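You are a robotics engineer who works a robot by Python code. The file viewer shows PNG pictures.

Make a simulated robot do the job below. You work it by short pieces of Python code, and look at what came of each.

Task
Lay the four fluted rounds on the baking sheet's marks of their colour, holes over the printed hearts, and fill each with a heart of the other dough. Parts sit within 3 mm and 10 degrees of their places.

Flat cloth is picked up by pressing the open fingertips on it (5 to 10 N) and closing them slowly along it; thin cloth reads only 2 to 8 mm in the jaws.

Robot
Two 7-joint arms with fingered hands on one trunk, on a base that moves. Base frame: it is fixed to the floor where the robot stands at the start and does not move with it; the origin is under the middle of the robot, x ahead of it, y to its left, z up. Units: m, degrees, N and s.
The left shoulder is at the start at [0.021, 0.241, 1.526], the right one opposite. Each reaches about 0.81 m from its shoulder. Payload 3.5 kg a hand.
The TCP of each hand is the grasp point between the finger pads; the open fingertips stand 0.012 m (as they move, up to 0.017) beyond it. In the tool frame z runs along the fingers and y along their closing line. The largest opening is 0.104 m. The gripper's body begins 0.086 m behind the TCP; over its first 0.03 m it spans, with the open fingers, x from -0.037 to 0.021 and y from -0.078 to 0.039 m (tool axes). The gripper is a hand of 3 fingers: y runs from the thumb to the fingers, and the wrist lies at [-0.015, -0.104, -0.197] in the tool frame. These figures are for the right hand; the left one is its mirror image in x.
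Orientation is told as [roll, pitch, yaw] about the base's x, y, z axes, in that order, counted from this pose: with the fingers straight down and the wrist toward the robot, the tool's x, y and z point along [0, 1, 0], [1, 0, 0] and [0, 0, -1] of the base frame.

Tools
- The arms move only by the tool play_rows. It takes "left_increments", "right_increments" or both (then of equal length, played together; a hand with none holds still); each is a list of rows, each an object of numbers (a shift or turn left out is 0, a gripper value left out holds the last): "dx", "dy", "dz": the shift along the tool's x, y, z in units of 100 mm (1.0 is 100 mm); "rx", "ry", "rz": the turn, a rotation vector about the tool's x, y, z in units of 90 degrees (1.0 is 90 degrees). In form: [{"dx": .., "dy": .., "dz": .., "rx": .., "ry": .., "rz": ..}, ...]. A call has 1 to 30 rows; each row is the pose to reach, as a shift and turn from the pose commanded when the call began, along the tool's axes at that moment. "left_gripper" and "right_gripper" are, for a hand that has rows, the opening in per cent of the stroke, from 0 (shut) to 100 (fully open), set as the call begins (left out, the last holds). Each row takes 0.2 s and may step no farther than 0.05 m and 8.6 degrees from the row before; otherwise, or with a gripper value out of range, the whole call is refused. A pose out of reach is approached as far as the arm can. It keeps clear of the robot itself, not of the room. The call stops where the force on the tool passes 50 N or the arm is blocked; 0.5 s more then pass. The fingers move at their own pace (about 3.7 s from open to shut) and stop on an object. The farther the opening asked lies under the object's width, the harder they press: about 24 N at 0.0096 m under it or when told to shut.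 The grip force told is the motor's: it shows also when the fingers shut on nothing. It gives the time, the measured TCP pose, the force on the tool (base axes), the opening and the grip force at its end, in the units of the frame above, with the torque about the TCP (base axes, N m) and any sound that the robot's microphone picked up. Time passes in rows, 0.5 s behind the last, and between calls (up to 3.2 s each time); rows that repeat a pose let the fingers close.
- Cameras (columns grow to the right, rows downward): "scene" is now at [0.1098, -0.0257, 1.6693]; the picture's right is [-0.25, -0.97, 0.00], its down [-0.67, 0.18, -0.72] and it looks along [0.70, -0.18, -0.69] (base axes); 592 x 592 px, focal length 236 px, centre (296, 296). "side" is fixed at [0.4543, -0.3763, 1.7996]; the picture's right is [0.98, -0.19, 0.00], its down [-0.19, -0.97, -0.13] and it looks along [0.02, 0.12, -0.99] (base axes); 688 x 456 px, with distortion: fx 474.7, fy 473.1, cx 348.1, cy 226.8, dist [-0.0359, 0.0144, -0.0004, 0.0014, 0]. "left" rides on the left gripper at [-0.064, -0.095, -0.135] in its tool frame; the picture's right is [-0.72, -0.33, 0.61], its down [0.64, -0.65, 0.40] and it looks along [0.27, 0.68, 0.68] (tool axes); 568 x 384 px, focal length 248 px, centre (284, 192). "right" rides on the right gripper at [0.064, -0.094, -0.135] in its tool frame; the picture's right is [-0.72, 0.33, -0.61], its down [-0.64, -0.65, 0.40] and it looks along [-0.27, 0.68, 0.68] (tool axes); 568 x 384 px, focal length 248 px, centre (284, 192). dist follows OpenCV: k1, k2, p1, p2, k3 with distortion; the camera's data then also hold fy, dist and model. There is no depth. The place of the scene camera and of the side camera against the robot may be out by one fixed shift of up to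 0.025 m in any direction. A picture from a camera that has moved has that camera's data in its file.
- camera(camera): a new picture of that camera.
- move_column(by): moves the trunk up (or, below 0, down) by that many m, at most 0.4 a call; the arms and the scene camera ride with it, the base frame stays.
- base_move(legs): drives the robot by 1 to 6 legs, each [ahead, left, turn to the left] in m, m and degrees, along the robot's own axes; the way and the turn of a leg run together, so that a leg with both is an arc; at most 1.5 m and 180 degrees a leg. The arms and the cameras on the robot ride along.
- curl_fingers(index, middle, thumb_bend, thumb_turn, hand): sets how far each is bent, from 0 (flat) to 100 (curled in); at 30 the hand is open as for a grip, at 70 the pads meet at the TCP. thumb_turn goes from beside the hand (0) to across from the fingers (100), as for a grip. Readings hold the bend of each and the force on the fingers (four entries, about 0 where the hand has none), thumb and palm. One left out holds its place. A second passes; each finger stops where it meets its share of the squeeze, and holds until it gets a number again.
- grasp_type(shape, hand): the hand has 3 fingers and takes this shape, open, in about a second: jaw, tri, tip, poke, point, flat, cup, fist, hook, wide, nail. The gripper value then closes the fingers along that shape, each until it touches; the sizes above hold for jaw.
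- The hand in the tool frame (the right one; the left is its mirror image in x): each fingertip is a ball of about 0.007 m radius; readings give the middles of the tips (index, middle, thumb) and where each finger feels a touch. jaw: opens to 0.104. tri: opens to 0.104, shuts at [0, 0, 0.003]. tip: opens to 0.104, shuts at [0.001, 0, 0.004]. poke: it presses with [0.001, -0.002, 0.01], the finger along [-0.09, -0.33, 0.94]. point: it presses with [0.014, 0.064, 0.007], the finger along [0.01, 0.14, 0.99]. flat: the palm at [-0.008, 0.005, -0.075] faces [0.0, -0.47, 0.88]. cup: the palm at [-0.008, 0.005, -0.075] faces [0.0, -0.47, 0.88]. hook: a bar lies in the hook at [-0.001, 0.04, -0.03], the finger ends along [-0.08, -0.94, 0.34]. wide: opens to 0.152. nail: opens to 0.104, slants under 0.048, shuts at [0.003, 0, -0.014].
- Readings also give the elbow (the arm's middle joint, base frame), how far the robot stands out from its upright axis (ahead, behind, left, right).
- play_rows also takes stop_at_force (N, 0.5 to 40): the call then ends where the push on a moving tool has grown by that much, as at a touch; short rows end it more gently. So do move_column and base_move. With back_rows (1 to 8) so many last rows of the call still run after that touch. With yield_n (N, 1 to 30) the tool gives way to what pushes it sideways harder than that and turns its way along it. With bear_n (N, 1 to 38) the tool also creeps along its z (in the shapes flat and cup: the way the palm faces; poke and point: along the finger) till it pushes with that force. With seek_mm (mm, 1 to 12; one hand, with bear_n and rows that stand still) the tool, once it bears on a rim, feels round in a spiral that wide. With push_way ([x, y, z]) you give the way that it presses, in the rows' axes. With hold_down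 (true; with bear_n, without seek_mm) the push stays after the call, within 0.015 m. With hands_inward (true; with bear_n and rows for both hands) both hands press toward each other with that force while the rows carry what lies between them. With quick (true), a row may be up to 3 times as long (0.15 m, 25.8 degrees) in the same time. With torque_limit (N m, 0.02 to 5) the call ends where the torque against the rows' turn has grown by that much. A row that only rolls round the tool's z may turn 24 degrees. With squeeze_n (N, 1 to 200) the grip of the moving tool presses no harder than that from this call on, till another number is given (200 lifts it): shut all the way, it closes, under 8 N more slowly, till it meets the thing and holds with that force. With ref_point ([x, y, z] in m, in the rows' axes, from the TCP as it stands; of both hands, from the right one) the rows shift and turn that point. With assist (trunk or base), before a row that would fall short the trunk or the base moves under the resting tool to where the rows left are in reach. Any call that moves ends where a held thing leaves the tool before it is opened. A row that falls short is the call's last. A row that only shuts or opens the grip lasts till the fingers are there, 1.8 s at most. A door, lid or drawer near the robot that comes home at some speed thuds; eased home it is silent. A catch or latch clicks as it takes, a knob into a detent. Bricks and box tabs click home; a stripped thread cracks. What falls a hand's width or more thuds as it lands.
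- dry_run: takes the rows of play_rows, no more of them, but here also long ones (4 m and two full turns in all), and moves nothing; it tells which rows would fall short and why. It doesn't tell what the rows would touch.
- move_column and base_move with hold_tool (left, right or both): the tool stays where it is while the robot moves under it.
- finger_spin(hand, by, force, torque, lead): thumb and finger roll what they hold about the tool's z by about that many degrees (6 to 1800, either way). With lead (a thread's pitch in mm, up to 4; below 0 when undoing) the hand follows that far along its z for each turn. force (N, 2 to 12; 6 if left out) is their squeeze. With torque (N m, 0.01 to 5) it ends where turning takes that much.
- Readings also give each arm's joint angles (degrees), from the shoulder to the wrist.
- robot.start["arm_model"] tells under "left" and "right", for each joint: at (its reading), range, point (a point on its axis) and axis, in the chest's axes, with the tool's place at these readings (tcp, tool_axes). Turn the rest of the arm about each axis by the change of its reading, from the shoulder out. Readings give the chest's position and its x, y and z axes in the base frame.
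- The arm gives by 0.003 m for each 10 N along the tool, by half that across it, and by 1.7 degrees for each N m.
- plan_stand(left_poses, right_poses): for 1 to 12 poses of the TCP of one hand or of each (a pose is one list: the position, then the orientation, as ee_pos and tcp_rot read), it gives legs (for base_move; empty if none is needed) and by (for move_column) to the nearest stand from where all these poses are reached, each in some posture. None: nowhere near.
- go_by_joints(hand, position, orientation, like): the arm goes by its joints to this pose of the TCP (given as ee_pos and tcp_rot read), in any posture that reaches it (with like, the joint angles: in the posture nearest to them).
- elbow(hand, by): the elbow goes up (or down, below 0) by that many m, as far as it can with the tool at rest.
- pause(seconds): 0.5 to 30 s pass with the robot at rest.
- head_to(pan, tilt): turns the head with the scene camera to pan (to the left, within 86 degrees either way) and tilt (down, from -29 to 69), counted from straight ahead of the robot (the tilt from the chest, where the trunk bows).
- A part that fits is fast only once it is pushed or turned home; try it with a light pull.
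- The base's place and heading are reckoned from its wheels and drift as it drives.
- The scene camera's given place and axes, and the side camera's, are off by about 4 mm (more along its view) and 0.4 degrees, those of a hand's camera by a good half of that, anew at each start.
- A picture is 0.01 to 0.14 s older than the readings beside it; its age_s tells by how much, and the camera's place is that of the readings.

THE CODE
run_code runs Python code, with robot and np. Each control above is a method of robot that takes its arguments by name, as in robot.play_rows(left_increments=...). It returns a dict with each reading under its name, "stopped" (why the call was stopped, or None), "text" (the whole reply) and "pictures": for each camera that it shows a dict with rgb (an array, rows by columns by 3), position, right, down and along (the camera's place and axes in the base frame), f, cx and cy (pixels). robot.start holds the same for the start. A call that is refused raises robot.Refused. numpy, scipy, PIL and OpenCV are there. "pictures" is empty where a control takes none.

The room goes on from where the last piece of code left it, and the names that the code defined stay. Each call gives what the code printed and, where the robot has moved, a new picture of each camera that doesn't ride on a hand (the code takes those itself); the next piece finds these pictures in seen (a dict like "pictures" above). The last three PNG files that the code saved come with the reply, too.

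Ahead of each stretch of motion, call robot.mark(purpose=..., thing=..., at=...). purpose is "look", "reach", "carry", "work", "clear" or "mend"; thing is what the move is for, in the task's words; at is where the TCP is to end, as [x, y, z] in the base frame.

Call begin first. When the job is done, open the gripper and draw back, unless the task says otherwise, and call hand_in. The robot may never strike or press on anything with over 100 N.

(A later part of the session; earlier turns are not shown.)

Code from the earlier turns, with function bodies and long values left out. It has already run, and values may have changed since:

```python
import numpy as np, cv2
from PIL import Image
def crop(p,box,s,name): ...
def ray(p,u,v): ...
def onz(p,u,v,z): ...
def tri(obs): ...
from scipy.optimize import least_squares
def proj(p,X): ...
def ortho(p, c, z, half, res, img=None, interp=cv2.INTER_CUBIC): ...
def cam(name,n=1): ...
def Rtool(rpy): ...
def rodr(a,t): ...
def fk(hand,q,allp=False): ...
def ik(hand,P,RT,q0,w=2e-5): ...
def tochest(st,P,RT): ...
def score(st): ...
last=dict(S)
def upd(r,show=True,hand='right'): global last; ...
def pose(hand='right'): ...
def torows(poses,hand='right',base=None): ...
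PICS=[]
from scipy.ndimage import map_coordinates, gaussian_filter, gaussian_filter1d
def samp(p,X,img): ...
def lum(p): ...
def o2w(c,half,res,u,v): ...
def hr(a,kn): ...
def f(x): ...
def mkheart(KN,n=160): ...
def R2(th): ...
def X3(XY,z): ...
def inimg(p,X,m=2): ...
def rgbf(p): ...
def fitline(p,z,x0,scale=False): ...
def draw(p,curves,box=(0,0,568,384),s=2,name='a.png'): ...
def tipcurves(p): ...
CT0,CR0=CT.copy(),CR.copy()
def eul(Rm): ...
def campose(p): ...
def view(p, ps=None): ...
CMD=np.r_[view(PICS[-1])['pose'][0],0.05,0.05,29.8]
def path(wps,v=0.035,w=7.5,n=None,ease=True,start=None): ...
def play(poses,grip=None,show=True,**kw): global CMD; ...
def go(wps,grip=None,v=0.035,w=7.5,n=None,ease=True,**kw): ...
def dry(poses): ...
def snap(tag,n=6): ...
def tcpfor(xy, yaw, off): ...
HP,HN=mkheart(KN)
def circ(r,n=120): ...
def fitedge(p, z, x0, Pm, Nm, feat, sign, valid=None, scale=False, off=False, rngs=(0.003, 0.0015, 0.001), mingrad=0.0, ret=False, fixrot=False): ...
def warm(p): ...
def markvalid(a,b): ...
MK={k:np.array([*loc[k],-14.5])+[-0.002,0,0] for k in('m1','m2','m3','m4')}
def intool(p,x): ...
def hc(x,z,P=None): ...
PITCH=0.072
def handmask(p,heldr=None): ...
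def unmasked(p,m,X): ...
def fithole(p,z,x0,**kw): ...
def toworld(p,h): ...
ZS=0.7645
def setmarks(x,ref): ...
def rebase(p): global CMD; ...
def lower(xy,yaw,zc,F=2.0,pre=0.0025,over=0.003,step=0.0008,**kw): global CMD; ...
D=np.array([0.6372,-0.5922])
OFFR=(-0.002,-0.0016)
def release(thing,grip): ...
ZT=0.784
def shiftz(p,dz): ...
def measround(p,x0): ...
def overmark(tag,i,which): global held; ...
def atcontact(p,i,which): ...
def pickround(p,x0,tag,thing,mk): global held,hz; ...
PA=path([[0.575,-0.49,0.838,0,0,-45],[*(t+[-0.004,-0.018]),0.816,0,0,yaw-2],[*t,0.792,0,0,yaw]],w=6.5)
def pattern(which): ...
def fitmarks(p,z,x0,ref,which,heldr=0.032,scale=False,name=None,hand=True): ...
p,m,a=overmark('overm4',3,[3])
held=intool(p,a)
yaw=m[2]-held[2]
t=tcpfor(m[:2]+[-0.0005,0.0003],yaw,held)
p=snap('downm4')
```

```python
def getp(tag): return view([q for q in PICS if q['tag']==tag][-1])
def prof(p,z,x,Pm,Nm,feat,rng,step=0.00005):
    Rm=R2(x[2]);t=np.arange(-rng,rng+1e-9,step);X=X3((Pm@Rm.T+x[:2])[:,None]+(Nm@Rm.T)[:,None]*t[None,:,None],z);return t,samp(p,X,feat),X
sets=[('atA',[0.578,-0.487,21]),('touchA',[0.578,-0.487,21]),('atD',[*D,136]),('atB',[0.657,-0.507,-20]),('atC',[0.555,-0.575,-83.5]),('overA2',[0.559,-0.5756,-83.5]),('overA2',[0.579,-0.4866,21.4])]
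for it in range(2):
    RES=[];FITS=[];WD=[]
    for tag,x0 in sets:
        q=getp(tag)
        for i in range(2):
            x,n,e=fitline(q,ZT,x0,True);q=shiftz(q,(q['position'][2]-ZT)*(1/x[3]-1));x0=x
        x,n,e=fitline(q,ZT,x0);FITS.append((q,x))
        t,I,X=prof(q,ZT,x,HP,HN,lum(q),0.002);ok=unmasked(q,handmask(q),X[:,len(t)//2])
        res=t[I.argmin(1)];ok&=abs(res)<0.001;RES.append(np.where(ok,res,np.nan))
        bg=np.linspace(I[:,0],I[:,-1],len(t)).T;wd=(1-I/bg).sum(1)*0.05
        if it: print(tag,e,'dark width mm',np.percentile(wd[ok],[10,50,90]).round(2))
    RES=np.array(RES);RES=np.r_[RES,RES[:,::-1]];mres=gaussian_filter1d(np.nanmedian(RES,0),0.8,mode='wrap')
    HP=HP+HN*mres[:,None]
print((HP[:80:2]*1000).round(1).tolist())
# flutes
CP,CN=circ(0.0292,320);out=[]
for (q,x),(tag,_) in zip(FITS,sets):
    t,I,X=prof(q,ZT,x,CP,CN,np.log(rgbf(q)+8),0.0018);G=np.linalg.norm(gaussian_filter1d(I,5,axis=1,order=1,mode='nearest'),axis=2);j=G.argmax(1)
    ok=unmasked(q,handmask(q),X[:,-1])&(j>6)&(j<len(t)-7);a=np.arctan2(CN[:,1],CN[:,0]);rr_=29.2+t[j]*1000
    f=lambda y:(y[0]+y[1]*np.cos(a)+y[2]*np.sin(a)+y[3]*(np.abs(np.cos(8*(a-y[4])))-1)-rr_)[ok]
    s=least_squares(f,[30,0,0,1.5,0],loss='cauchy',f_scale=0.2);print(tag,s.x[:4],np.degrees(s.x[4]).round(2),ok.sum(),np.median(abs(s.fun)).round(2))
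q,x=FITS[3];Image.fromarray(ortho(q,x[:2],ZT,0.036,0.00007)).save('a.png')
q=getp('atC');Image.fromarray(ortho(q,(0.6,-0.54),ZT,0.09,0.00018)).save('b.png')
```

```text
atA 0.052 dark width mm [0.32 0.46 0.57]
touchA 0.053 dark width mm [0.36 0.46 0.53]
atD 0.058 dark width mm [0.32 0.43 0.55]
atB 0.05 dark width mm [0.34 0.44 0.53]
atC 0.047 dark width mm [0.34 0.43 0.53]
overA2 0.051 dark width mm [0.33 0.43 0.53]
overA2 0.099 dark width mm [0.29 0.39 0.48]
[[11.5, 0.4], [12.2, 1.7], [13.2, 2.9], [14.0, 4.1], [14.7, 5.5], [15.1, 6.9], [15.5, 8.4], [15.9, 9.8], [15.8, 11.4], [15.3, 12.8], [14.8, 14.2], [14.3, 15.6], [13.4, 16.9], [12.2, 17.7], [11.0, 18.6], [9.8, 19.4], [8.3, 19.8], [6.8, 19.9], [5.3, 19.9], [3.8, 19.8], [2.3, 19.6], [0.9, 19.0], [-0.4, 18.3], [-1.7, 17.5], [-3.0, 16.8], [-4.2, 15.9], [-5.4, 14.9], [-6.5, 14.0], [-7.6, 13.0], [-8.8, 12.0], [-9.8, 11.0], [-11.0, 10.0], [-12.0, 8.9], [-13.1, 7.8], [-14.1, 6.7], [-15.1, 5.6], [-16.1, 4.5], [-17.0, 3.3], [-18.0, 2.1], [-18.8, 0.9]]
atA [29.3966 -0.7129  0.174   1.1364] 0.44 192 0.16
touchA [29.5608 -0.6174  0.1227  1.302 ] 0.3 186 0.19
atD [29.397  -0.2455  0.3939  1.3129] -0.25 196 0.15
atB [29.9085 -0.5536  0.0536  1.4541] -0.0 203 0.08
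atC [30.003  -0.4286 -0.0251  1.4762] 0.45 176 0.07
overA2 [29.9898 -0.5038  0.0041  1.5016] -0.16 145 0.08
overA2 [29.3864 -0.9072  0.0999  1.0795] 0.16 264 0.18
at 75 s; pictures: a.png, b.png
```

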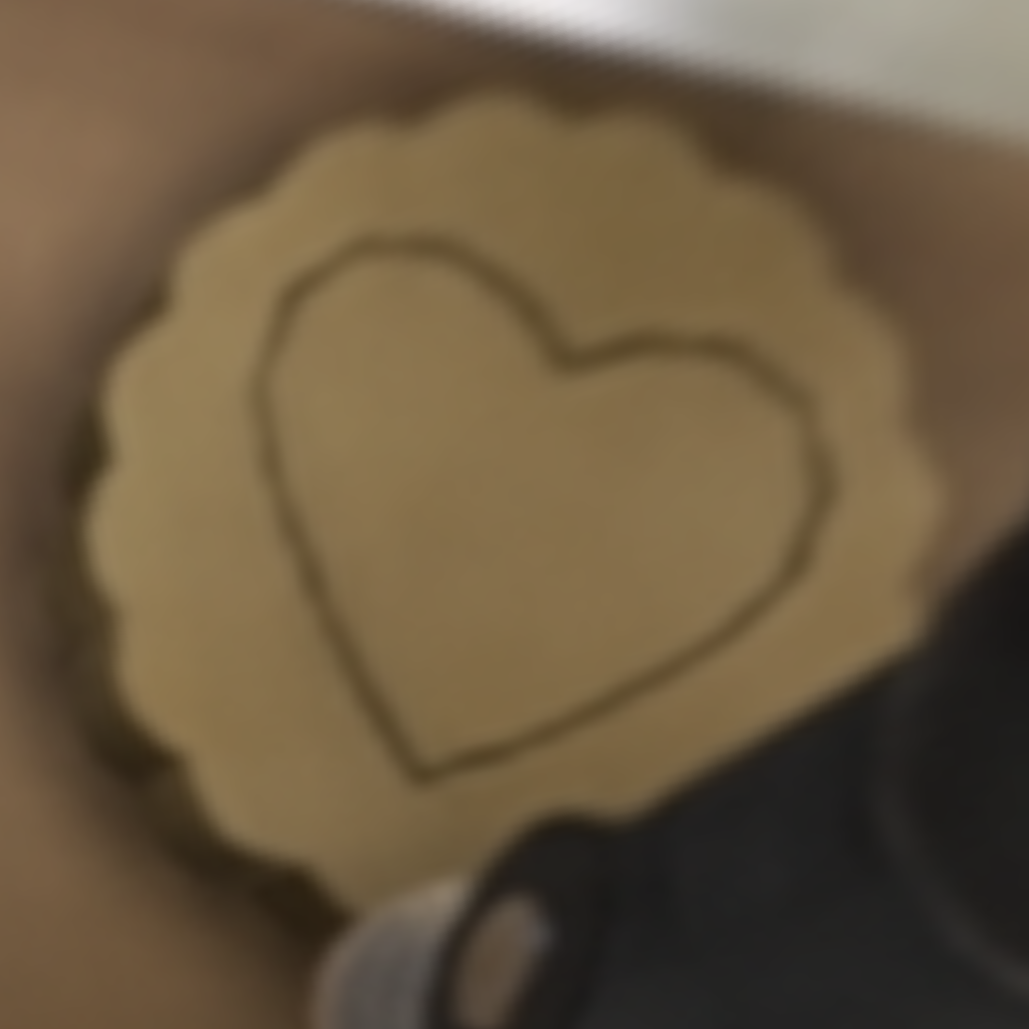

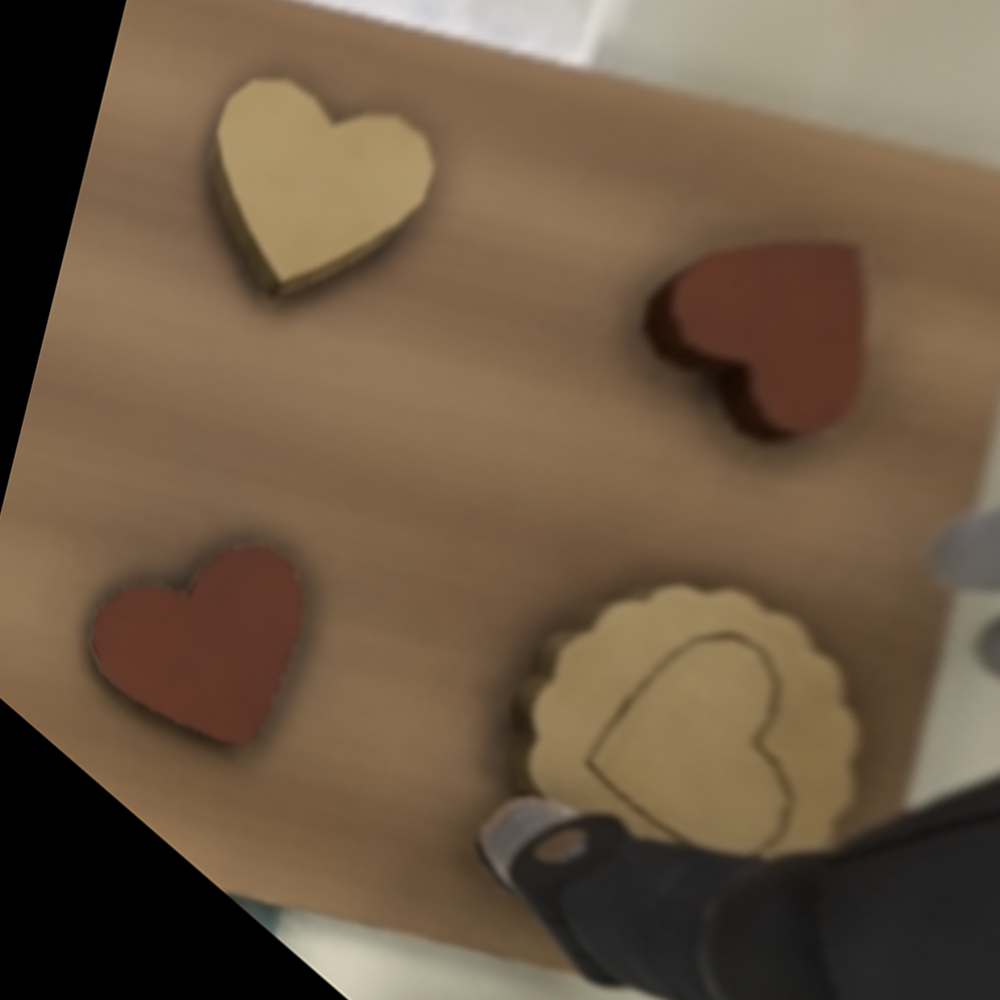

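```python
CT=CT0+[0.0025,-0.0012,0]
H=HP[:80];T=np.gradient(H,axis=0);T/=np.linalg.norm(T,axis=1)[:,None];N=np.c_[T[:,1],-T[:,0]];HN=np.r_[N,N[::-1]*[1,-1]]
HPin,HPout=HP-0.0004*HN,HP+0.0004*HN
a_=np.radians((np.arange(16)[:,None]*22.5+np.linspace(-9,9,11)).ravel());rf=lambda a:0.0298+0.0015*(np.abs(np.cos(8*a))-1)
pf=lambda a:np.c_[rf(a)*np.cos(a)-0.0005,rf(a)*np.sin(a)]
FP=pf(a_);T=pf(a_+1e-4)-FP;T/=np.linalg.norm(T,axis=1)[:,None];FN=np.c_[T[:,1],-T[:,0]]
def feat(p): return rgbf(p)
def fitheart(p,z,x0,scale=False,mask=True,rngs=(0.0025,0.0015,0.001)):
    k=unmasked(p,handmask(p),hc(x0,z,HPin+0.001*HN)) if mask else np.ones(160,bool)
    return fitedge(p,z,x0,HPin[k],HN[k],np.sqrt(feat(p))*20,0,off=not scale,scale=scale,rngs=rngs,mingrad=3)
def unbias(x,yaw): return np.r_[np.array(x[:2])+(Rtool((0,0,yaw))@[0.0025,-0.0012,0])[:2],x[2]]
HT={'A':unbias([0.577,-0.4878,21.6],21),'B':unbias([0.6602,-0.5089,-18.6],-20),'C':unbias([0.5564,-0.5771,-84.2],-61),'D':unbias([0.6382,-0.5912,136.3],46)}
setmarks(unbias([0.7013,-0.0305,-14.5],-15),0)
print(HT,MK)
for tag in ('atC','gripC','liftC'):
    q=getp(tag)
    for k in 'ABD':
        if inimg(q,hc(HT[k],ZT)).mean()>0.7: print(tag,k,fitheart(q,ZT,HT[k]))
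q,x=measround(getp('atC'),HT['C'])
cur=[]
for k in 'ABD':
    a=fitheart(q,ZT,HT[k]);print(k,a);cur+=[(hc(a[0],ZT,HPin),(0,255,0)),(hc(a[0],ZT-0.007,HPin),(255,255,0))]
draw(q,cur,(0,90,300,384),4)
# thickness: bottom edge of the hole wall against the sheet
for tag,h,hz_ in (('overm3',[-0.0021,-0.0026,91],0.0043),('overm1',[-0.0023,-0.0017,0.4],0.0042),('liftA',[-0.0023,-0.0017,0.4],0.0042)):
    q=getp(tag);z=q['pose'][0][2]-hz_;x0=toworld(q,np.array(h)+[0.0025,-0.0012,0])
    a=fitedge(q,z,x0,HPout,HN,np.sqrt(feat(q))*20,0,off=True,rngs=(0.0016,0.001),mingrad=3);x=a[0]
    vd=x[:2]-q['position'][:2];par=np.linalg.norm(vd)/(q['position'][2]-z);vd/=np.linalg.norm(vd);cs=(HN@R2(x[2]).T)@vd;k=cs>0.7
    t,I,X=prof(q,z-0.007,x,HPout[k],HN[k],np.sqrt(feat(q)),0.002);G=np.linalg.norm(gaussian_filter1d(I,5,axis=1,order=1,mode='nearest'),axis=2)
    print(tag,a,'thickness',np.median(7-1000*t[G.argmax(1)]/cs[k]/par).round(2))
```

```text
{'A': array([ 0.575 , -0.4859, 21.6   ]), 'B': array([  0.6599,  -0.5061, -18.6   ]), 'C': array([  0.558 ,  -0.5748, -84.2   ]), 'D': array([  0.6356,  -0.5903, 136.3   ])} {'m1': array([  0.7008,  -0.0278, -14.5   ]), 'm2': array([  0.6828,  -0.0975, -14.5   ]), 'm3': array([  0.6647,  -0.1672, -14.5   ]), 'm4': array([  0.6467,  -0.2369, -14.5   ])}
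atC A (array([ 0.5748, -0.4854, 21.9102,  1.    ,  0.    ]), 155, 0.118)
atC B (array([  0.659 ,  -0.5044, -18.672 ,   1.    ,   0.    ]), 160, 0.05)
atC D (array([  0.6337,  -0.5892, 136.219 ,   1.    ,  -0.0001]), 158, 0.12)
gripC A (array([ 0.5751, -0.4853, 21.7844,  1.    , -0.    ]), 160, 0.112)
gripC B (array([  0.6592,  -0.5045, -18.6051,   1.    ,  -0.    ]), 160, 0.054)
gripC D (array([  0.6339,  -0.5892, 136.2664,   1.    ,  -0.0002]), 158, 0.14)
liftC A (array([ 0.5748, -0.4859, 22.2459,  1.    , -0.    ]), 156, 0.121)
liftC B (array([  0.6589,  -0.5052, -18.6911,   1.    ,   0.    ]), 160, 0.048)
liftC D (array([  0.6335,  -0.59  , 136.1531,   1.    ,  -0.0001]), 158, 0.15)
   round [  0.5565  -0.5732 -83.5371   1.    ] 137 0.048 tcp z 0.8029303863058388
A (array([ 0.5748, -0.4854, 21.9411,  1.    ,  0.    ]), 156, 0.116)
B (array([  0.6592,  -0.5045, -18.6825,   1.    ,   0.0001]), 160, 0.05)
D (array([  0.6339,  -0.5895, 136.2225,   1.    ,  -0.0001]), 158, 0.112)
overm3 (array([ 0.6533, -0.2436,  9.6109,  1.    ,  0.0002]), 157, 0.122) thickness 6.75
overm1 (array([  0.7046,  -0.0258, -14.8041,   1.    ,  -0.0002]), 156, 0.221) thickness 7.52
liftA (array([ 0.5749, -0.4854, 21.1148,  1.    , -0.0002]), 155, 0.181) thickness 7.34
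at 75 s; pictures: a.png
```

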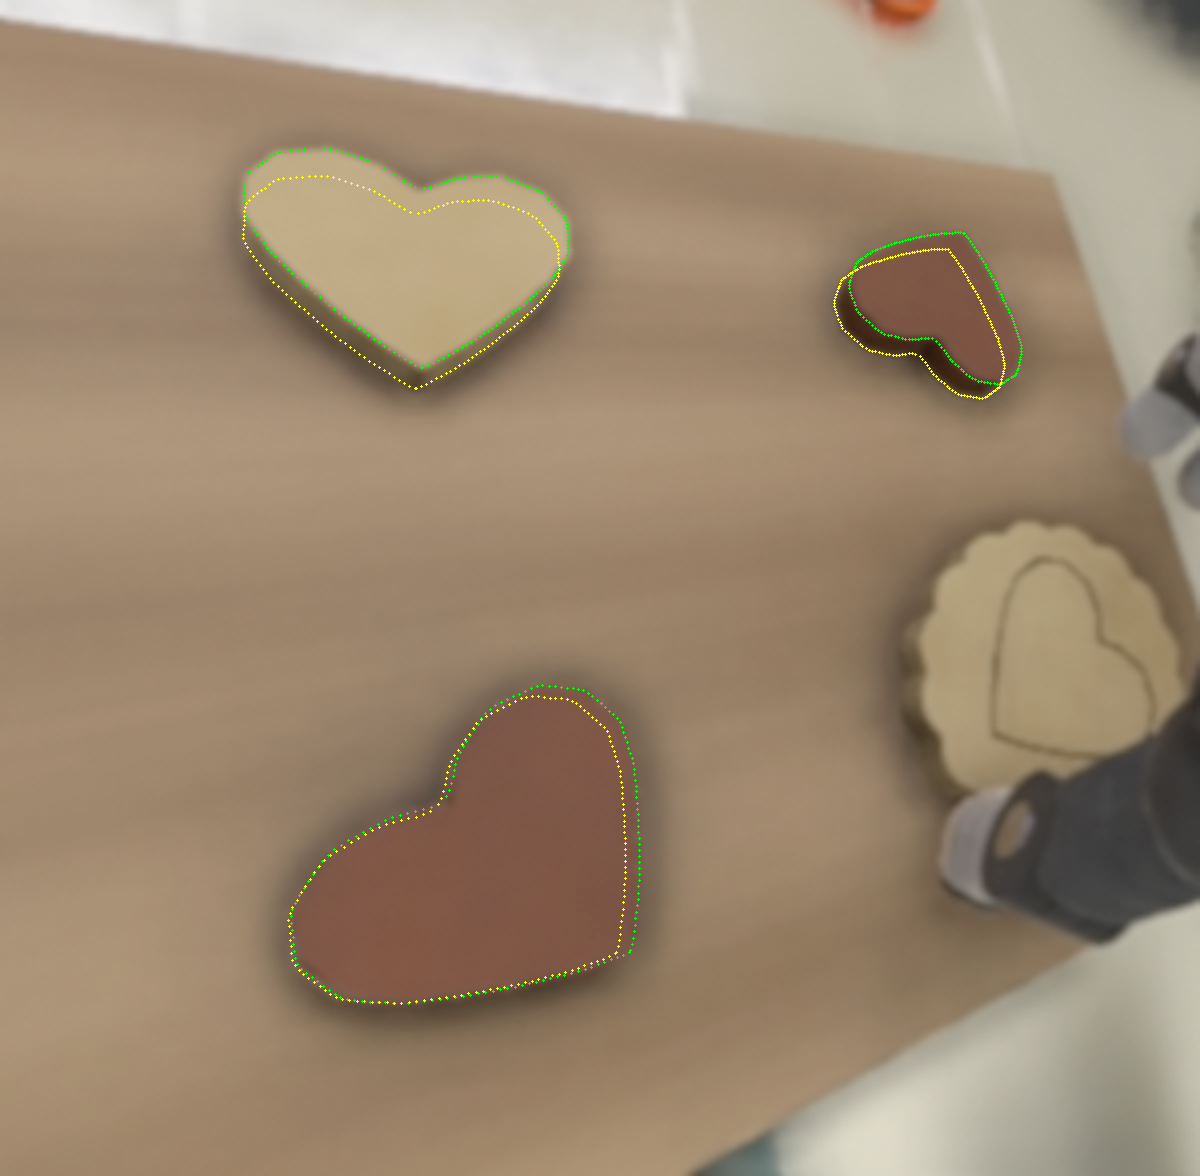

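```python
TH=0.007;ZR=ZS+TH
HT['A']=np.array([0.5748,-0.4855,21.9]);HT['B']=np.array([0.659,-0.5048,-18.7]);HT['D']=np.array([0.6338,-0.5895,136.2])
OFFH=(-0.0008,0.0006)
r=release('light fluted round',64)
p=snap('relm4');draw(p,[],(170,160,350,340),6,'b.png')
t=tcpfor(HT['A'],21.9,OFFH)
c=CMD.copy();r=play([c+[0,0,0.008,0,0,0],c+[0,-0.002,0.022,0,0,0]])
PA=path([CMD+[-0.015,-0.06,0.03,0,0,3],[t[0]+0.006,t[1]+0.025,0.822,0,0,21],[*t,0.802,0,0,21.9]])
txt=robot.dry_run(right_increments=torows(PA,base=(CMD[:3],CMD[3:])))['text'];print(txt)
if txt.startswith('every'):
    robot.mark(purpose='reach',thing='brown heart',at=[*map(float,t),0.791])
    r=play(PA,grip=45)
    p=snap('athA');a=fitheart(p,ZT,HT['A']);print(a,fitheart(p,ZT,a[0],scale=True))
    draw(p,[(hc(a[0],ZT,HPin),(255,255,0))]+tipcurves(p),(170,160,350,340),6)
    s2=cam('side',4);Image.fromarray(ortho(s2,(0.68,-0.137),0.7635,(0.1,0.18),0.0003)).save('c.png')
```

```text
t 76.3 stopped None | pos [0.6473, -0.2396, 0.7768] rot [0.1, 0.0, 8.8] F [0.5, 0.5, -0.8] w 0.0632 g 0.2 ff [0.0, 0.0, 0.0, 0.1, 0.0, 0.0] 
   tips [[0.0054, 0.0399, 0.0041], [-0.0111, 0.0397, 0.0042], [-0.0005, -0.0412, 0.0029]] q [40.5, 46.5, -92.7, 103.0, -2.2, -51.2, 86.0]
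   !! ['left_mean force: [-0.09, -0.3, 0.29]', 'right_mean force: [-0.07, 0.01, 0.59]', "right joints allow a turn about the tool's z of: [150.0, -330.0]"]
   read-cmd mm [ 0.5 -0.9 -0.3] [0.1 0.  0. ] chest [0.2949, -0.0478, 1.3071]
   cam-cmd mm [-0.2 -1.1  1. ] [-0.02  0.03  0.05]
t 77.2 stopped None | pos [0.647, -0.2398, 0.7979] rot [0.1, 0.0, 8.9] F [-0.1, -0.4, -0.5] w 0.0632 g 0.1 ff [0.0, 0.1, 0.0, 0.0, 0.0, 0.0] 
   tips [[0.0054, 0.0399, 0.0041], [-0.0111, 0.0397, 0.0042], [-0.0005, -0.0412, 0.0029]] q [41.9, 49.0, -92.0, 107.9, 0.1, -53.5, 84.2]
   !! ["right joints allow a turn about the tool's z of: [130.0, -330.0]"]
   read-cmd mm [ 0.2  0.9 -1.2] [0.1 0.  0.1] chest [0.2949, -0.0478, 1.3071]
every row is in reach
right fingertips at the last pose, as now bent (base frame): [[0.61, -0.465, 0.798], [0.616, -0.48, 0.798], [0.536, -0.5, 0.799]]
t 79.5 stopped None | pos [0.5748, -0.4837, 0.8017] rot [0.2, 0.0, 21.9] F [-0.3, -0.6, 0.7] w 0.0471 g 0.1 ff [0.1, 0.1, 0.0, 0.0, 0.0, 0.0] 
   tips [[0.0056, 0.0314, 0.0042], [-0.0109, 0.0303, 0.0041], [0.0002, -0.0312, 0.003]] q [4.4, 79.8, -57.8, 95.8, -37.4, -1.6, 103.9]
   !! ["right joints allow a turn about the tool's z of: [180.0, 0.0]"]
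   read-cmd mm [ 0.9  1.3 -0.3] [0.2 0.  0. ] chest [0.2947, -0.0479, 1.3071]
   cam-cmd mm [-1.   0.4  0.4] [ 0.28 -0.08  0.03]
(array([ 0.5749, -0.4861, 21.7681,  1.    , -0.0001]), 116, 0.155) (array([ 0.5749, -0.4861, 21.7266,  0.994 ,  0.    ]), 115, 0.143)
at 80 s; pictures: scene, side, b.png, a.png, c.png
```

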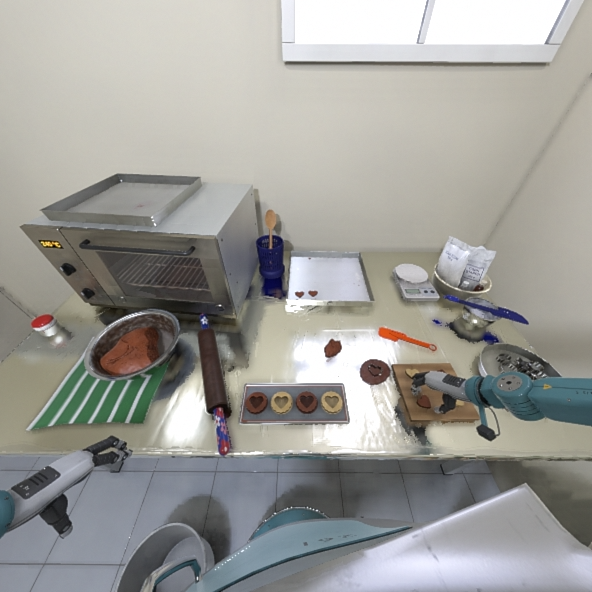

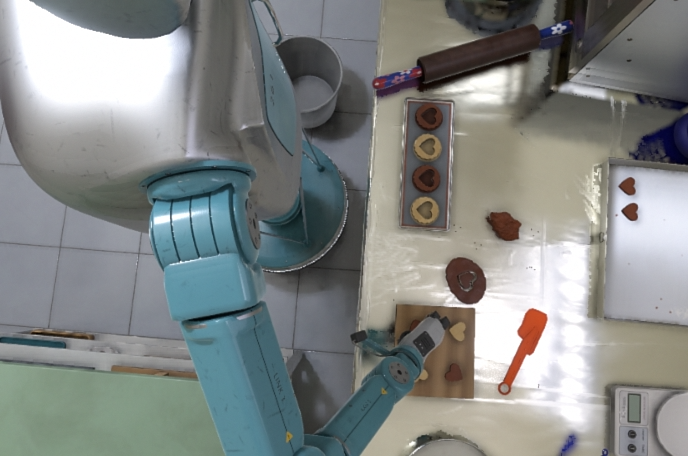

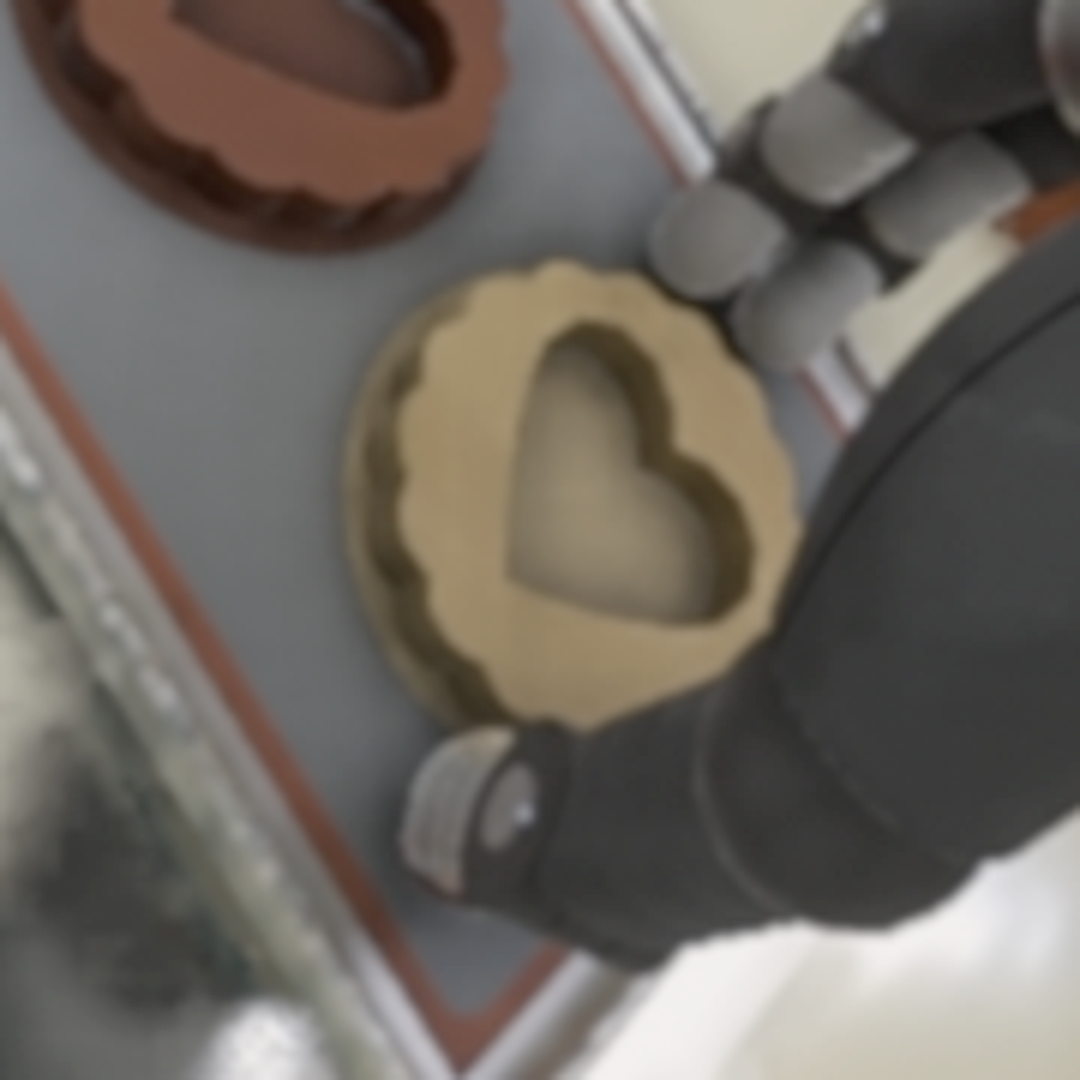

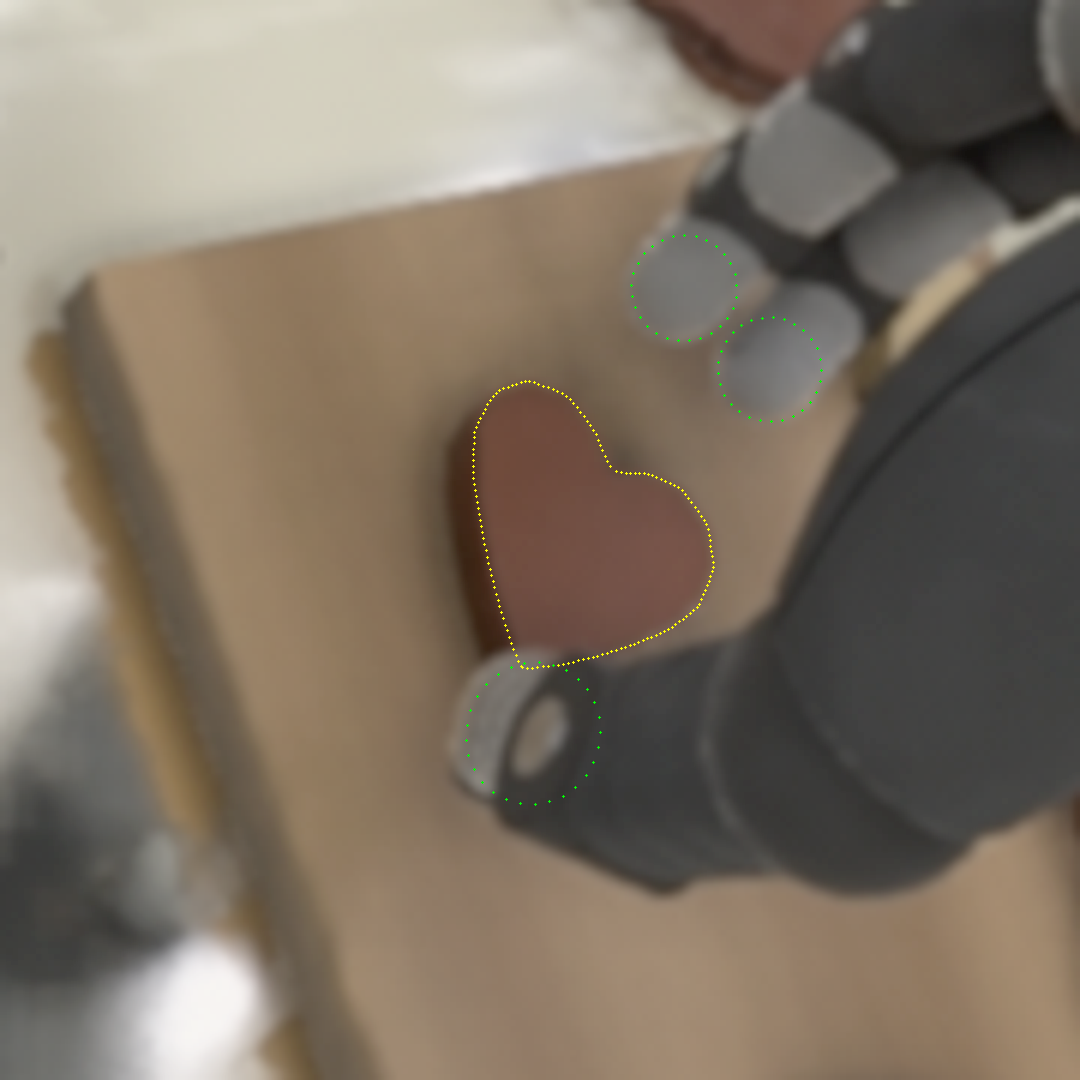

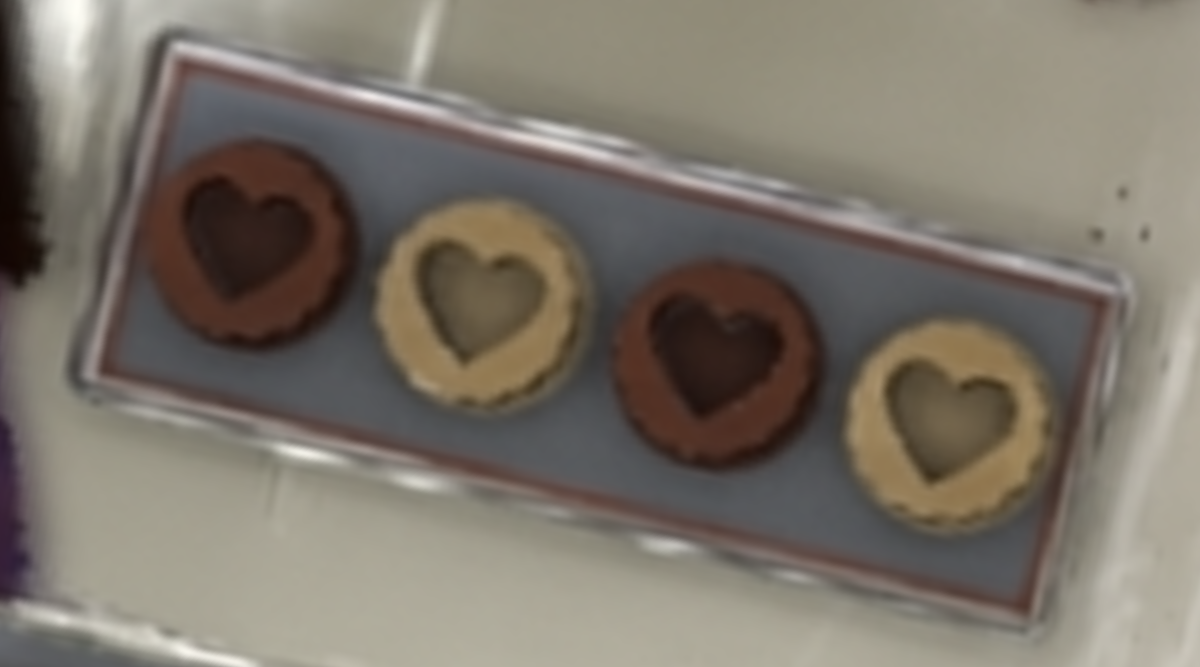

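```python
def rect(a,b,n=50):
    s=np.linspace(-.94,.94,n);o=np.ones(n)
    P=np.r_[np.c_[a*o,b*s],np.c_[-a*o,b*s],np.c_[a*s,b*o],np.c_[a*s,-b*o]];N=np.r_[np.c_[o,0*o],np.c_[-o,0*o],np.c_[0*o,o],np.c_[0*o,-o]];return P,N
ZB=ZT-TH
def boardedges(q,x,a,b,rng):
    P,N=rect(a,b);t,I,X=prof(q,ZB,x,P,N,np.sqrt(rgbf(q)),rng,0.0001);G=np.linalg.norm(gaussian_filter1d(I,3,axis=1,order=1,mode='nearest'),axis=2);j=G.argmax(1)
    M=cv2.dilate(handmask(q),np.ones((7,7),np.uint8));ok=unmasked(q,M,X[:,0])&unmasked(q,M,X[:,-1])&(j>3)&(j<len(t)-4)
    return X[np.arange(len(j)),j,:2],ok
def fitboard(q,x,a,b,free,rngs=(0.003,0.0015)):
    y=np.r_[x[:3],1,1.]
    for rng in rngs:
        Q,ok=boardedges(q,y,a*y[3],b*y[4],rng)
        def f(y):
            P,N=rect(a*y[3],b*y[4]);Rm=R2(y[2]);return np.r_[((P@Rm.T+y[:2]-Q)*(N@Rm.T)).sum(1)[ok]*1000,0 if free else 1e4*(y[3]-y[4]),y[3]-1,y[4]-1]
        s=least_squares(f,y,loss='soft_l1',f_scale=0.15,x_scale=[.001,.001,1,.01,.01]);y=s.x
    return y,ok.reshape(4,-1).sum(1),np.median(abs(s.fun)).round(2)
BX=np.array([0.6065,-0.5415,-13.0])
for tag,k in (('overA','A'),('overA2','A'),('atA','A'),('touchA','A'),('atD','D'),('atB','B'),('atC','C'),('gripC','C')):
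    q,x=measround(getp(tag),HT[k]);y,n,e=fitboard(q,BX,0.084,0.0935,True,(0.006,0.003,0.0015));print(tag,y[:3],round(84*y[3],2),round(93.5*y[4],2),n,e)
draw(q,[(hc(y,ZB,rect(0.084*y[3],0.0935*y[4])[0]),(0,255,0))],name='b.png')
y,n,e=fitboard(p,BX,0.084,0.0935,True,(0.006,0.003,0.0015));print('now',y[:3],round(84*y[3],2),round(93.5*y[4],2),n,e,p['pose'])
draw(p,[(hc(y,ZB,rect(0.084*y[3],0.0935*y[4])[0]),(0,255,0))])
```

```text
round [ 0.5771 -0.4848 21.3678  1.    ] 157 0.137 tcp z 0.9314858137197233
overA [  0.6031  -0.5378 -13.5964] 83.81 93.73 [25 39 50 22] 0.21
   round [ 0.5764 -0.4853 21.4449  1.    ] 160 0.099 tcp z 0.8353945036231537
overA2 [  0.6019  -0.538  -13.5099] 83.49 93.47 [13 36 27 16] 0.1
   round [ 0.5761 -0.4849 21.3673  1.    ] 160 0.051 tcp z 0.7965844338658634
atA [  0.6015  -0.5371 -13.6731] 83.41 93.1 [14 29 28 16] 0.11
   round [ 0.577  -0.4847 21.4194  1.    ] 160 0.052 tcp z 0.7880958967387582
touchA [  0.6024  -0.5369 -13.5889] 83.47 93.0 [15 30 26 17] 0.12
   round [  0.6346  -0.5913 136.386    1.    ] 160 0.051 tcp z 0.8037439685131065
atD [  0.6024  -0.5403 -13.3756] 83.22 93.35 [18 45 50 36] 0.16
   round [  0.6569  -0.5041 -19.6659   1.    ] 160 0.049 tcp z 0.8041339290456065
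atB [  0.6023  -0.535  -13.8792] 84.0 94.51 [22  0 35 23] 0.1
   round [  0.5565  -0.5732 -83.5371   1.    ] 137 0.048 tcp z 0.8029303863058388
atC [  0.6036  -0.5358 -13.4499] 83.32 93.5 [48 15  0 22] 0.1
   round [  0.558   -0.5748 -84.2652   1.    ] 153 0.055 tcp z 0.7898604680600311
gripC [  0.6037  -0.5352 -13.5358] 83.06 93.5 [47 16  0 18] 0.09
now [  0.6019  -0.5371 -13.6266] 83.51 93.22 [14 31 29 18] 0.1 (array([ 0.5738, -0.4841,  0.8021]), array([ 0.2378, -0.0393, 21.9158]))
at 80 s; pictures: b.png, a.png
```

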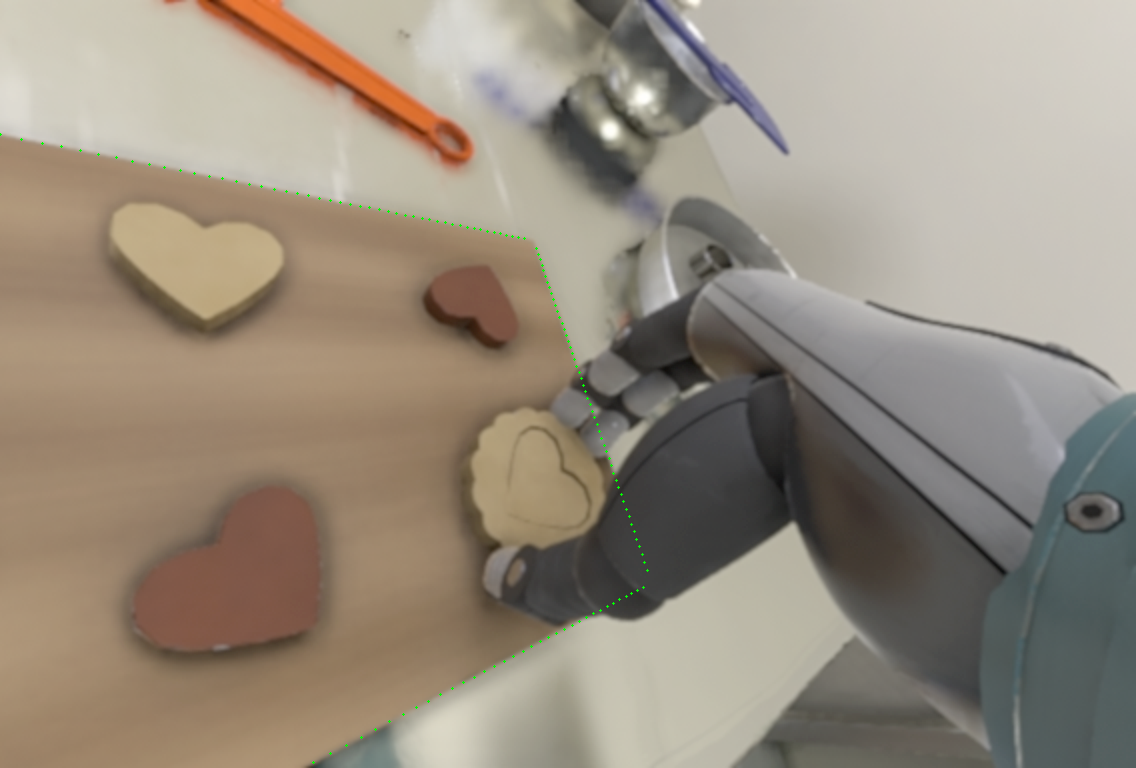

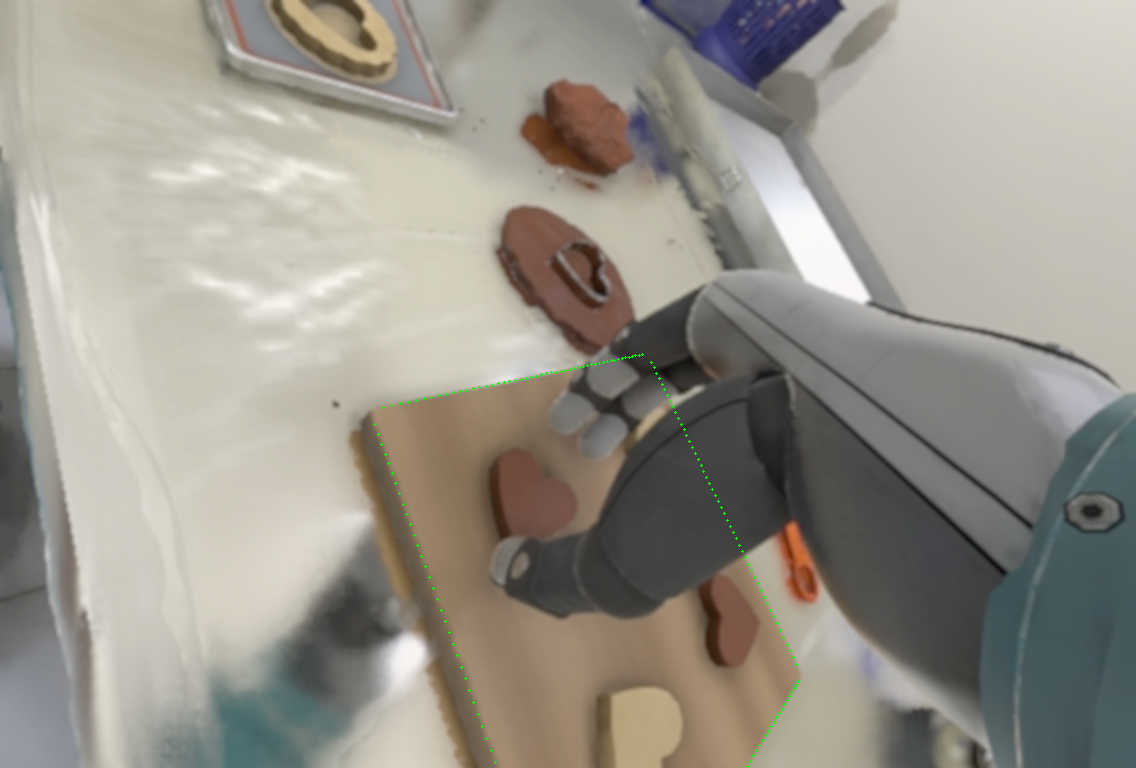

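```python
BX=np.array([0.602,-0.537,-13.6])
def byboard(p):
    y,n,e=fitboard(p,BX,0.08345,0.0931,False,(0.005,0.003,0.0015));dz=(p['position'][2]-ZB)*(1/y[3]-1)
    print('   board',y,n,e,'dz',round(dz*1000,2));return shiftz(p,dz)
p=byboard(p);x=fitheart(p,ZT,HT['A'])[0];rebase(p)
yaw=x[2];t=tcpfor(x,yaw,OFFH)
PA=path([[*t,0.797,0,0,yaw],[*t,0.7905,0,0,yaw]],v=0.004,ease=False);dry(PA)
r=play(PA)
p=byboard(snap('lowhA'));a=fitheart(p,ZT,x);print(intool(p,a[0]),a[1:],p['pose'][0][2]-ZT)
if abs(p['pose'][0][2]-0.7905)<0.0007 and np.linalg.norm(intool(p,a[0])[:2]-OFFH)<0.0012:
    r=play([CMD.copy(),CMD.copy()],grip=0,squeeze_n=3)
    p=byboard(snap('griphA'));a=fitheart(p,ZT,x);held=intool(p,a[0]);hz=p['pose'][0][2]-ZT;print(held,hz,a)
draw(p,[(hc(a[0],ZT,HPin),(255,255,0))],(210,180,330,300),9)
```

```text
board [  0.6019  -0.5371 -13.6514   1.0011   1.0011] [14 31 29 18] 0.1 dz -0.18
every row is in reach
right fingertips at the last pose, as now bent (base frame): [[0.601, -0.469, 0.786], [0.607, -0.486, 0.786], [0.546, -0.498, 0.787]]
t 80.4 stopped None | pos [0.5751, -0.4869, 0.7898] rot [0.1, -0.1, 21.9] F [-0.9, -0.2, 0.2] w 0.0471 g 0.0 ff [0.0, 0.0, 0.1, 0.1, 0.1, 0.0] 
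   tips [[0.0056, 0.0314, 0.0042], [-0.0109, 0.0303, 0.0041], [0.0002, -0.0312, 0.003]] q [1.8, 77.5, -54.5, 93.2, -38.4, -0.3, 103.2]
   !! ["right joints allow a turn about the tool's z of: [190.0, -270.0]"]
   read-cmd mm [ 1.2 -1.4 -0.7] [ 0.1 -0.1  0.1] chest [0.2949, -0.0479, 1.3071]
   cam-cmd mm [ 0.5 -1.2  1.5] [ 0.05 -0.    0.11]
   board [  0.6017  -0.5375 -13.5601   0.9989   0.9989] [14 31 28 18] 0.1 dz 0.17
[ 0.0002  0.0003 -0.9706] (117, 0.153) 0.007089135299357285
t 82.0 stopped None | pos [0.575, -0.487, 0.7896] rot [0.1, -0.1, 21.9] F [0.0, -0.3, 1.8] w 0.0299 g 3.0 ff [1.0, 1.9, 0.1, 0.0, 3.4, 0.0] 
   tips [[0.0064, 0.0197, 0.0045], [-0.0103, 0.0195, 0.0035], [0.0003, -0.0254, 0.0026]] q [1.8, 77.4, -54.6, 93.1, -38.4, -0.3, 103.2]
   !! ['left_mean force: [0.01, -0.01, 0.08]', 'right_mean force: [-0.17, 0.02, 0.88]', 'right_touch: [[0.0083, 0.0152, 0.0059], [-0.0111, 0.0157, 0.0064], [0.0002, -0.0186, 0.0056]]', "right joints allow a turn about the tool's z of: [190.0, -270.0]"]
   read-cmd mm [ 1.1 -1.5 -0.9] [ 0.1 -0.1  0.1] chest [0.2948, -0.0477, 1.3071]
   cam-cmd mm [ 0.3 -1.3  1.4] [0.01 0.01 0.14]
   board [  0.6016  -0.5374 -13.5713   0.9984   0.9984] [14 31 28 18] 0.1 dz 0.24
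[ 0.0001 -0.0003 -1.2557] 0.006979307752192243 (array([ 0.5743, -0.4869, 20.6458,  1.    , -0.    ]), 63, 0.114)
at 82 s; pictures: scene, side, a.png
```

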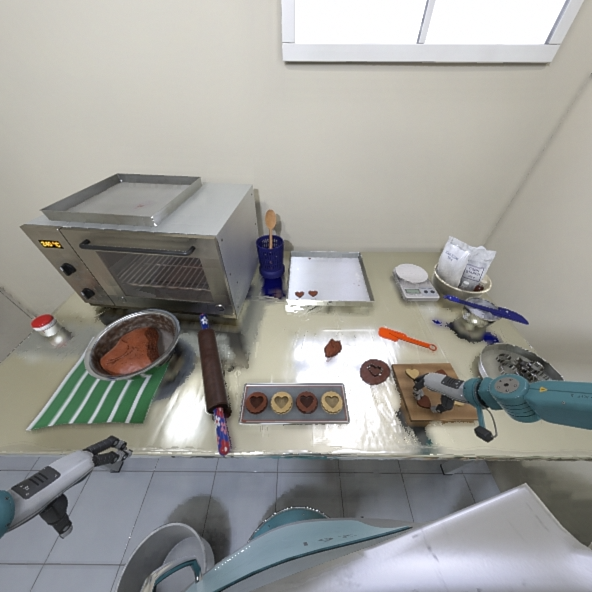

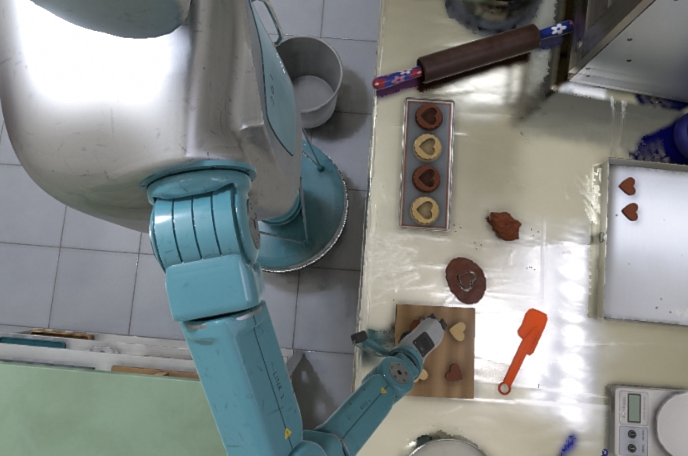

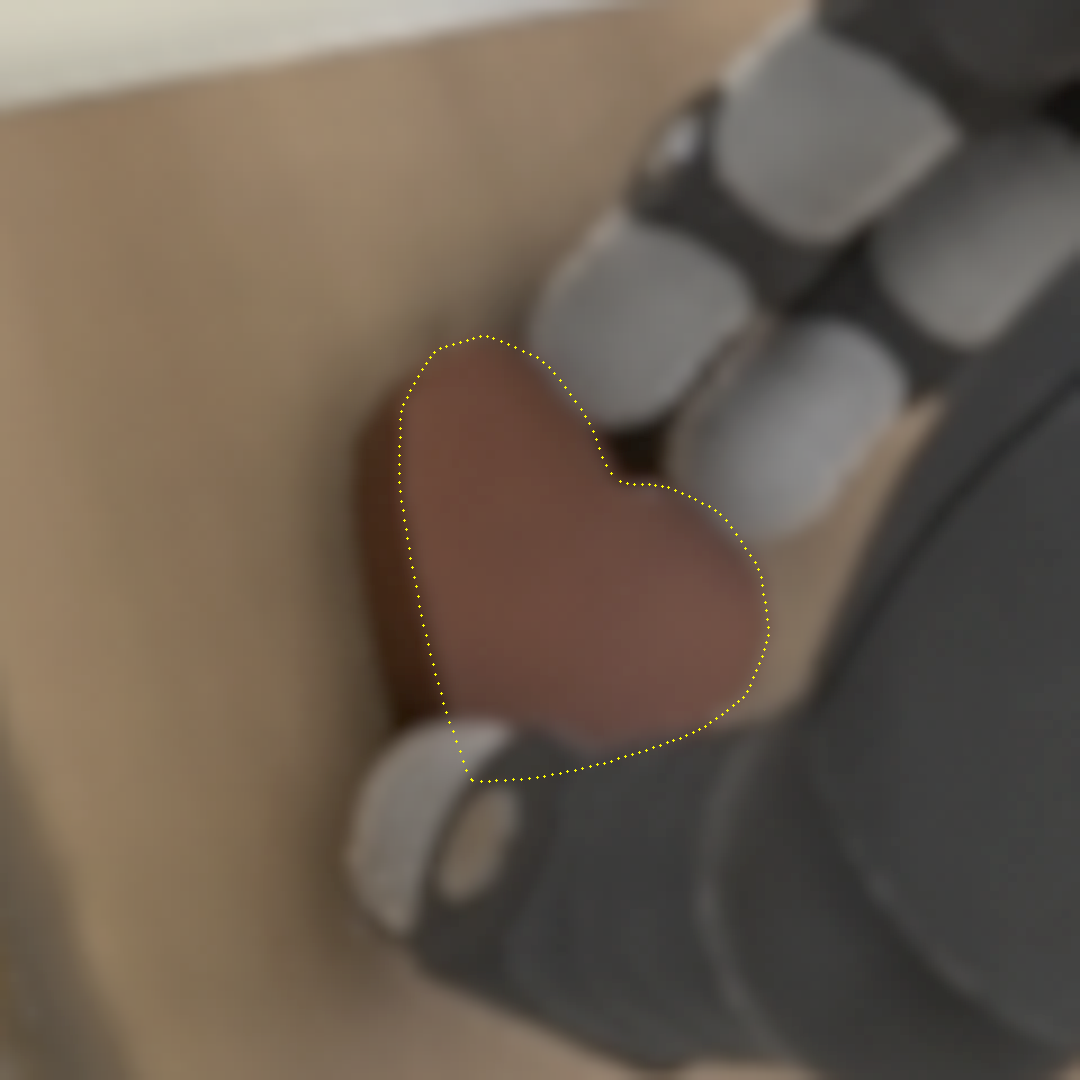

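```python
robot.mark(purpose='carry',thing='brown heart',at=[float(MK['m2'][0]),float(MK['m2'][1]),0.783])
c=CMD.copy();r=play([c+[0,0,dz,0,0,0] for dz in (0.003,0.008,0.016,0.026)])
p=snap('lifthA')
def fitheld(p,h,hz,name=None,scale=False):
    z=p['pose'][0][2]-hz;x0=toworld(p,h);Rt=Rtool(p['pose'][1])
    M=np.zeros(p['rgb'].shape[:2],np.uint8);tp=proj(p,p['pose'][0]+p['tips']@Rt.T)
    for i,rad in enumerate((12,12,16)): cv2.circle(M,tuple(int(v) for v in tp[i]),rad,1,-1)
    cv2.fillPoly(M,[np.array([tp[2]+[0,-15],(290,tp[2][1]-17),(306,228),(340,260),(290,320)]).astype(np.int32)],1)
    k=unmasked(p,M,hc(x0,z,HPin+0.0005*HN))
    a=fitedge(p,z,x0,HPin[k],HN[k],np.sqrt(feat(p))*20,0,rngs=(0.002,0.0012,0.001),mingrad=3,ret=True,scale=scale)
    return a[0],a[1],a[2],hc(a[0],z,HPin[k][a[4]])
a=fitheld(p,held,hz);print(intool(p,a[0]),a[1:3])
q=getp('griphA');b=fitheld(q,held,hz);print(intool(q,b[0]),b[1:3])
draw(p,[(a[3],(255,255,0)),(hc(a[0],p['pose'][0][2]-hz-TH,HPin),(0,255,255))],(210,180,330,300),9)
held=intool(p,a[0]);yaw=-14.5-held[2];t=tcpfor(MK['m2'],yaw,held)
PA=path([[0.60,-0.39,0.835,0,0,12],[*(t+[-0.004,-0.02]),0.82,0,0,yaw+1],[*t,0.801,0,0,yaw]]);dry(PA)
```

```text
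t 83.1 stopped stopped in row 4 (right hand): the held thing left the tool; the commanded pose is now the measured one | pos [0.5749, -0.4867, 0.8148] rot [0.0, -0.1, 21.8] F [-0.2, 0.3, 0.4] w 0.0222 g 0.0 ff [0.0, 0.0, 0.0, 0.1, 0.0, 0.1] 
   tips [[0.0058, 0.0173, 0.0041], [-0.0112, 0.0159, 0.0037], [0.0004, -0.0208, 0.0028]] q [4.4, 82.6, -57.8, 98.5, -35.8, -2.1, 103.7]
   !! ["right joints allow a turn about the tool's z of: [180.0, -270.0]", 'stopped in row 4 (right hand): the held thing left the tool; the commanded pose is now the measured one']
   read-cmd mm [ 1.  -1.2 -1.7] [ 0.  -0.1  0. ] chest [0.295, -0.0477, 1.3071]
   cam-cmd mm [-0.4 -1.  -0.3] [ 0.03 -0.1   0.04]
[-0.001   0.0024  7.7601] (27, 0.214)
[ 0.0005  0.0002 -2.251 ] (63, 0.104)
every row is in reach
right fingertips at the last pose, as now bent (base frame): [[0.69, -0.094, 0.796], [0.683, -0.109, 0.796], [0.67, -0.092, 0.797]]
at 84 s; pictures: scene, side, a.png
```

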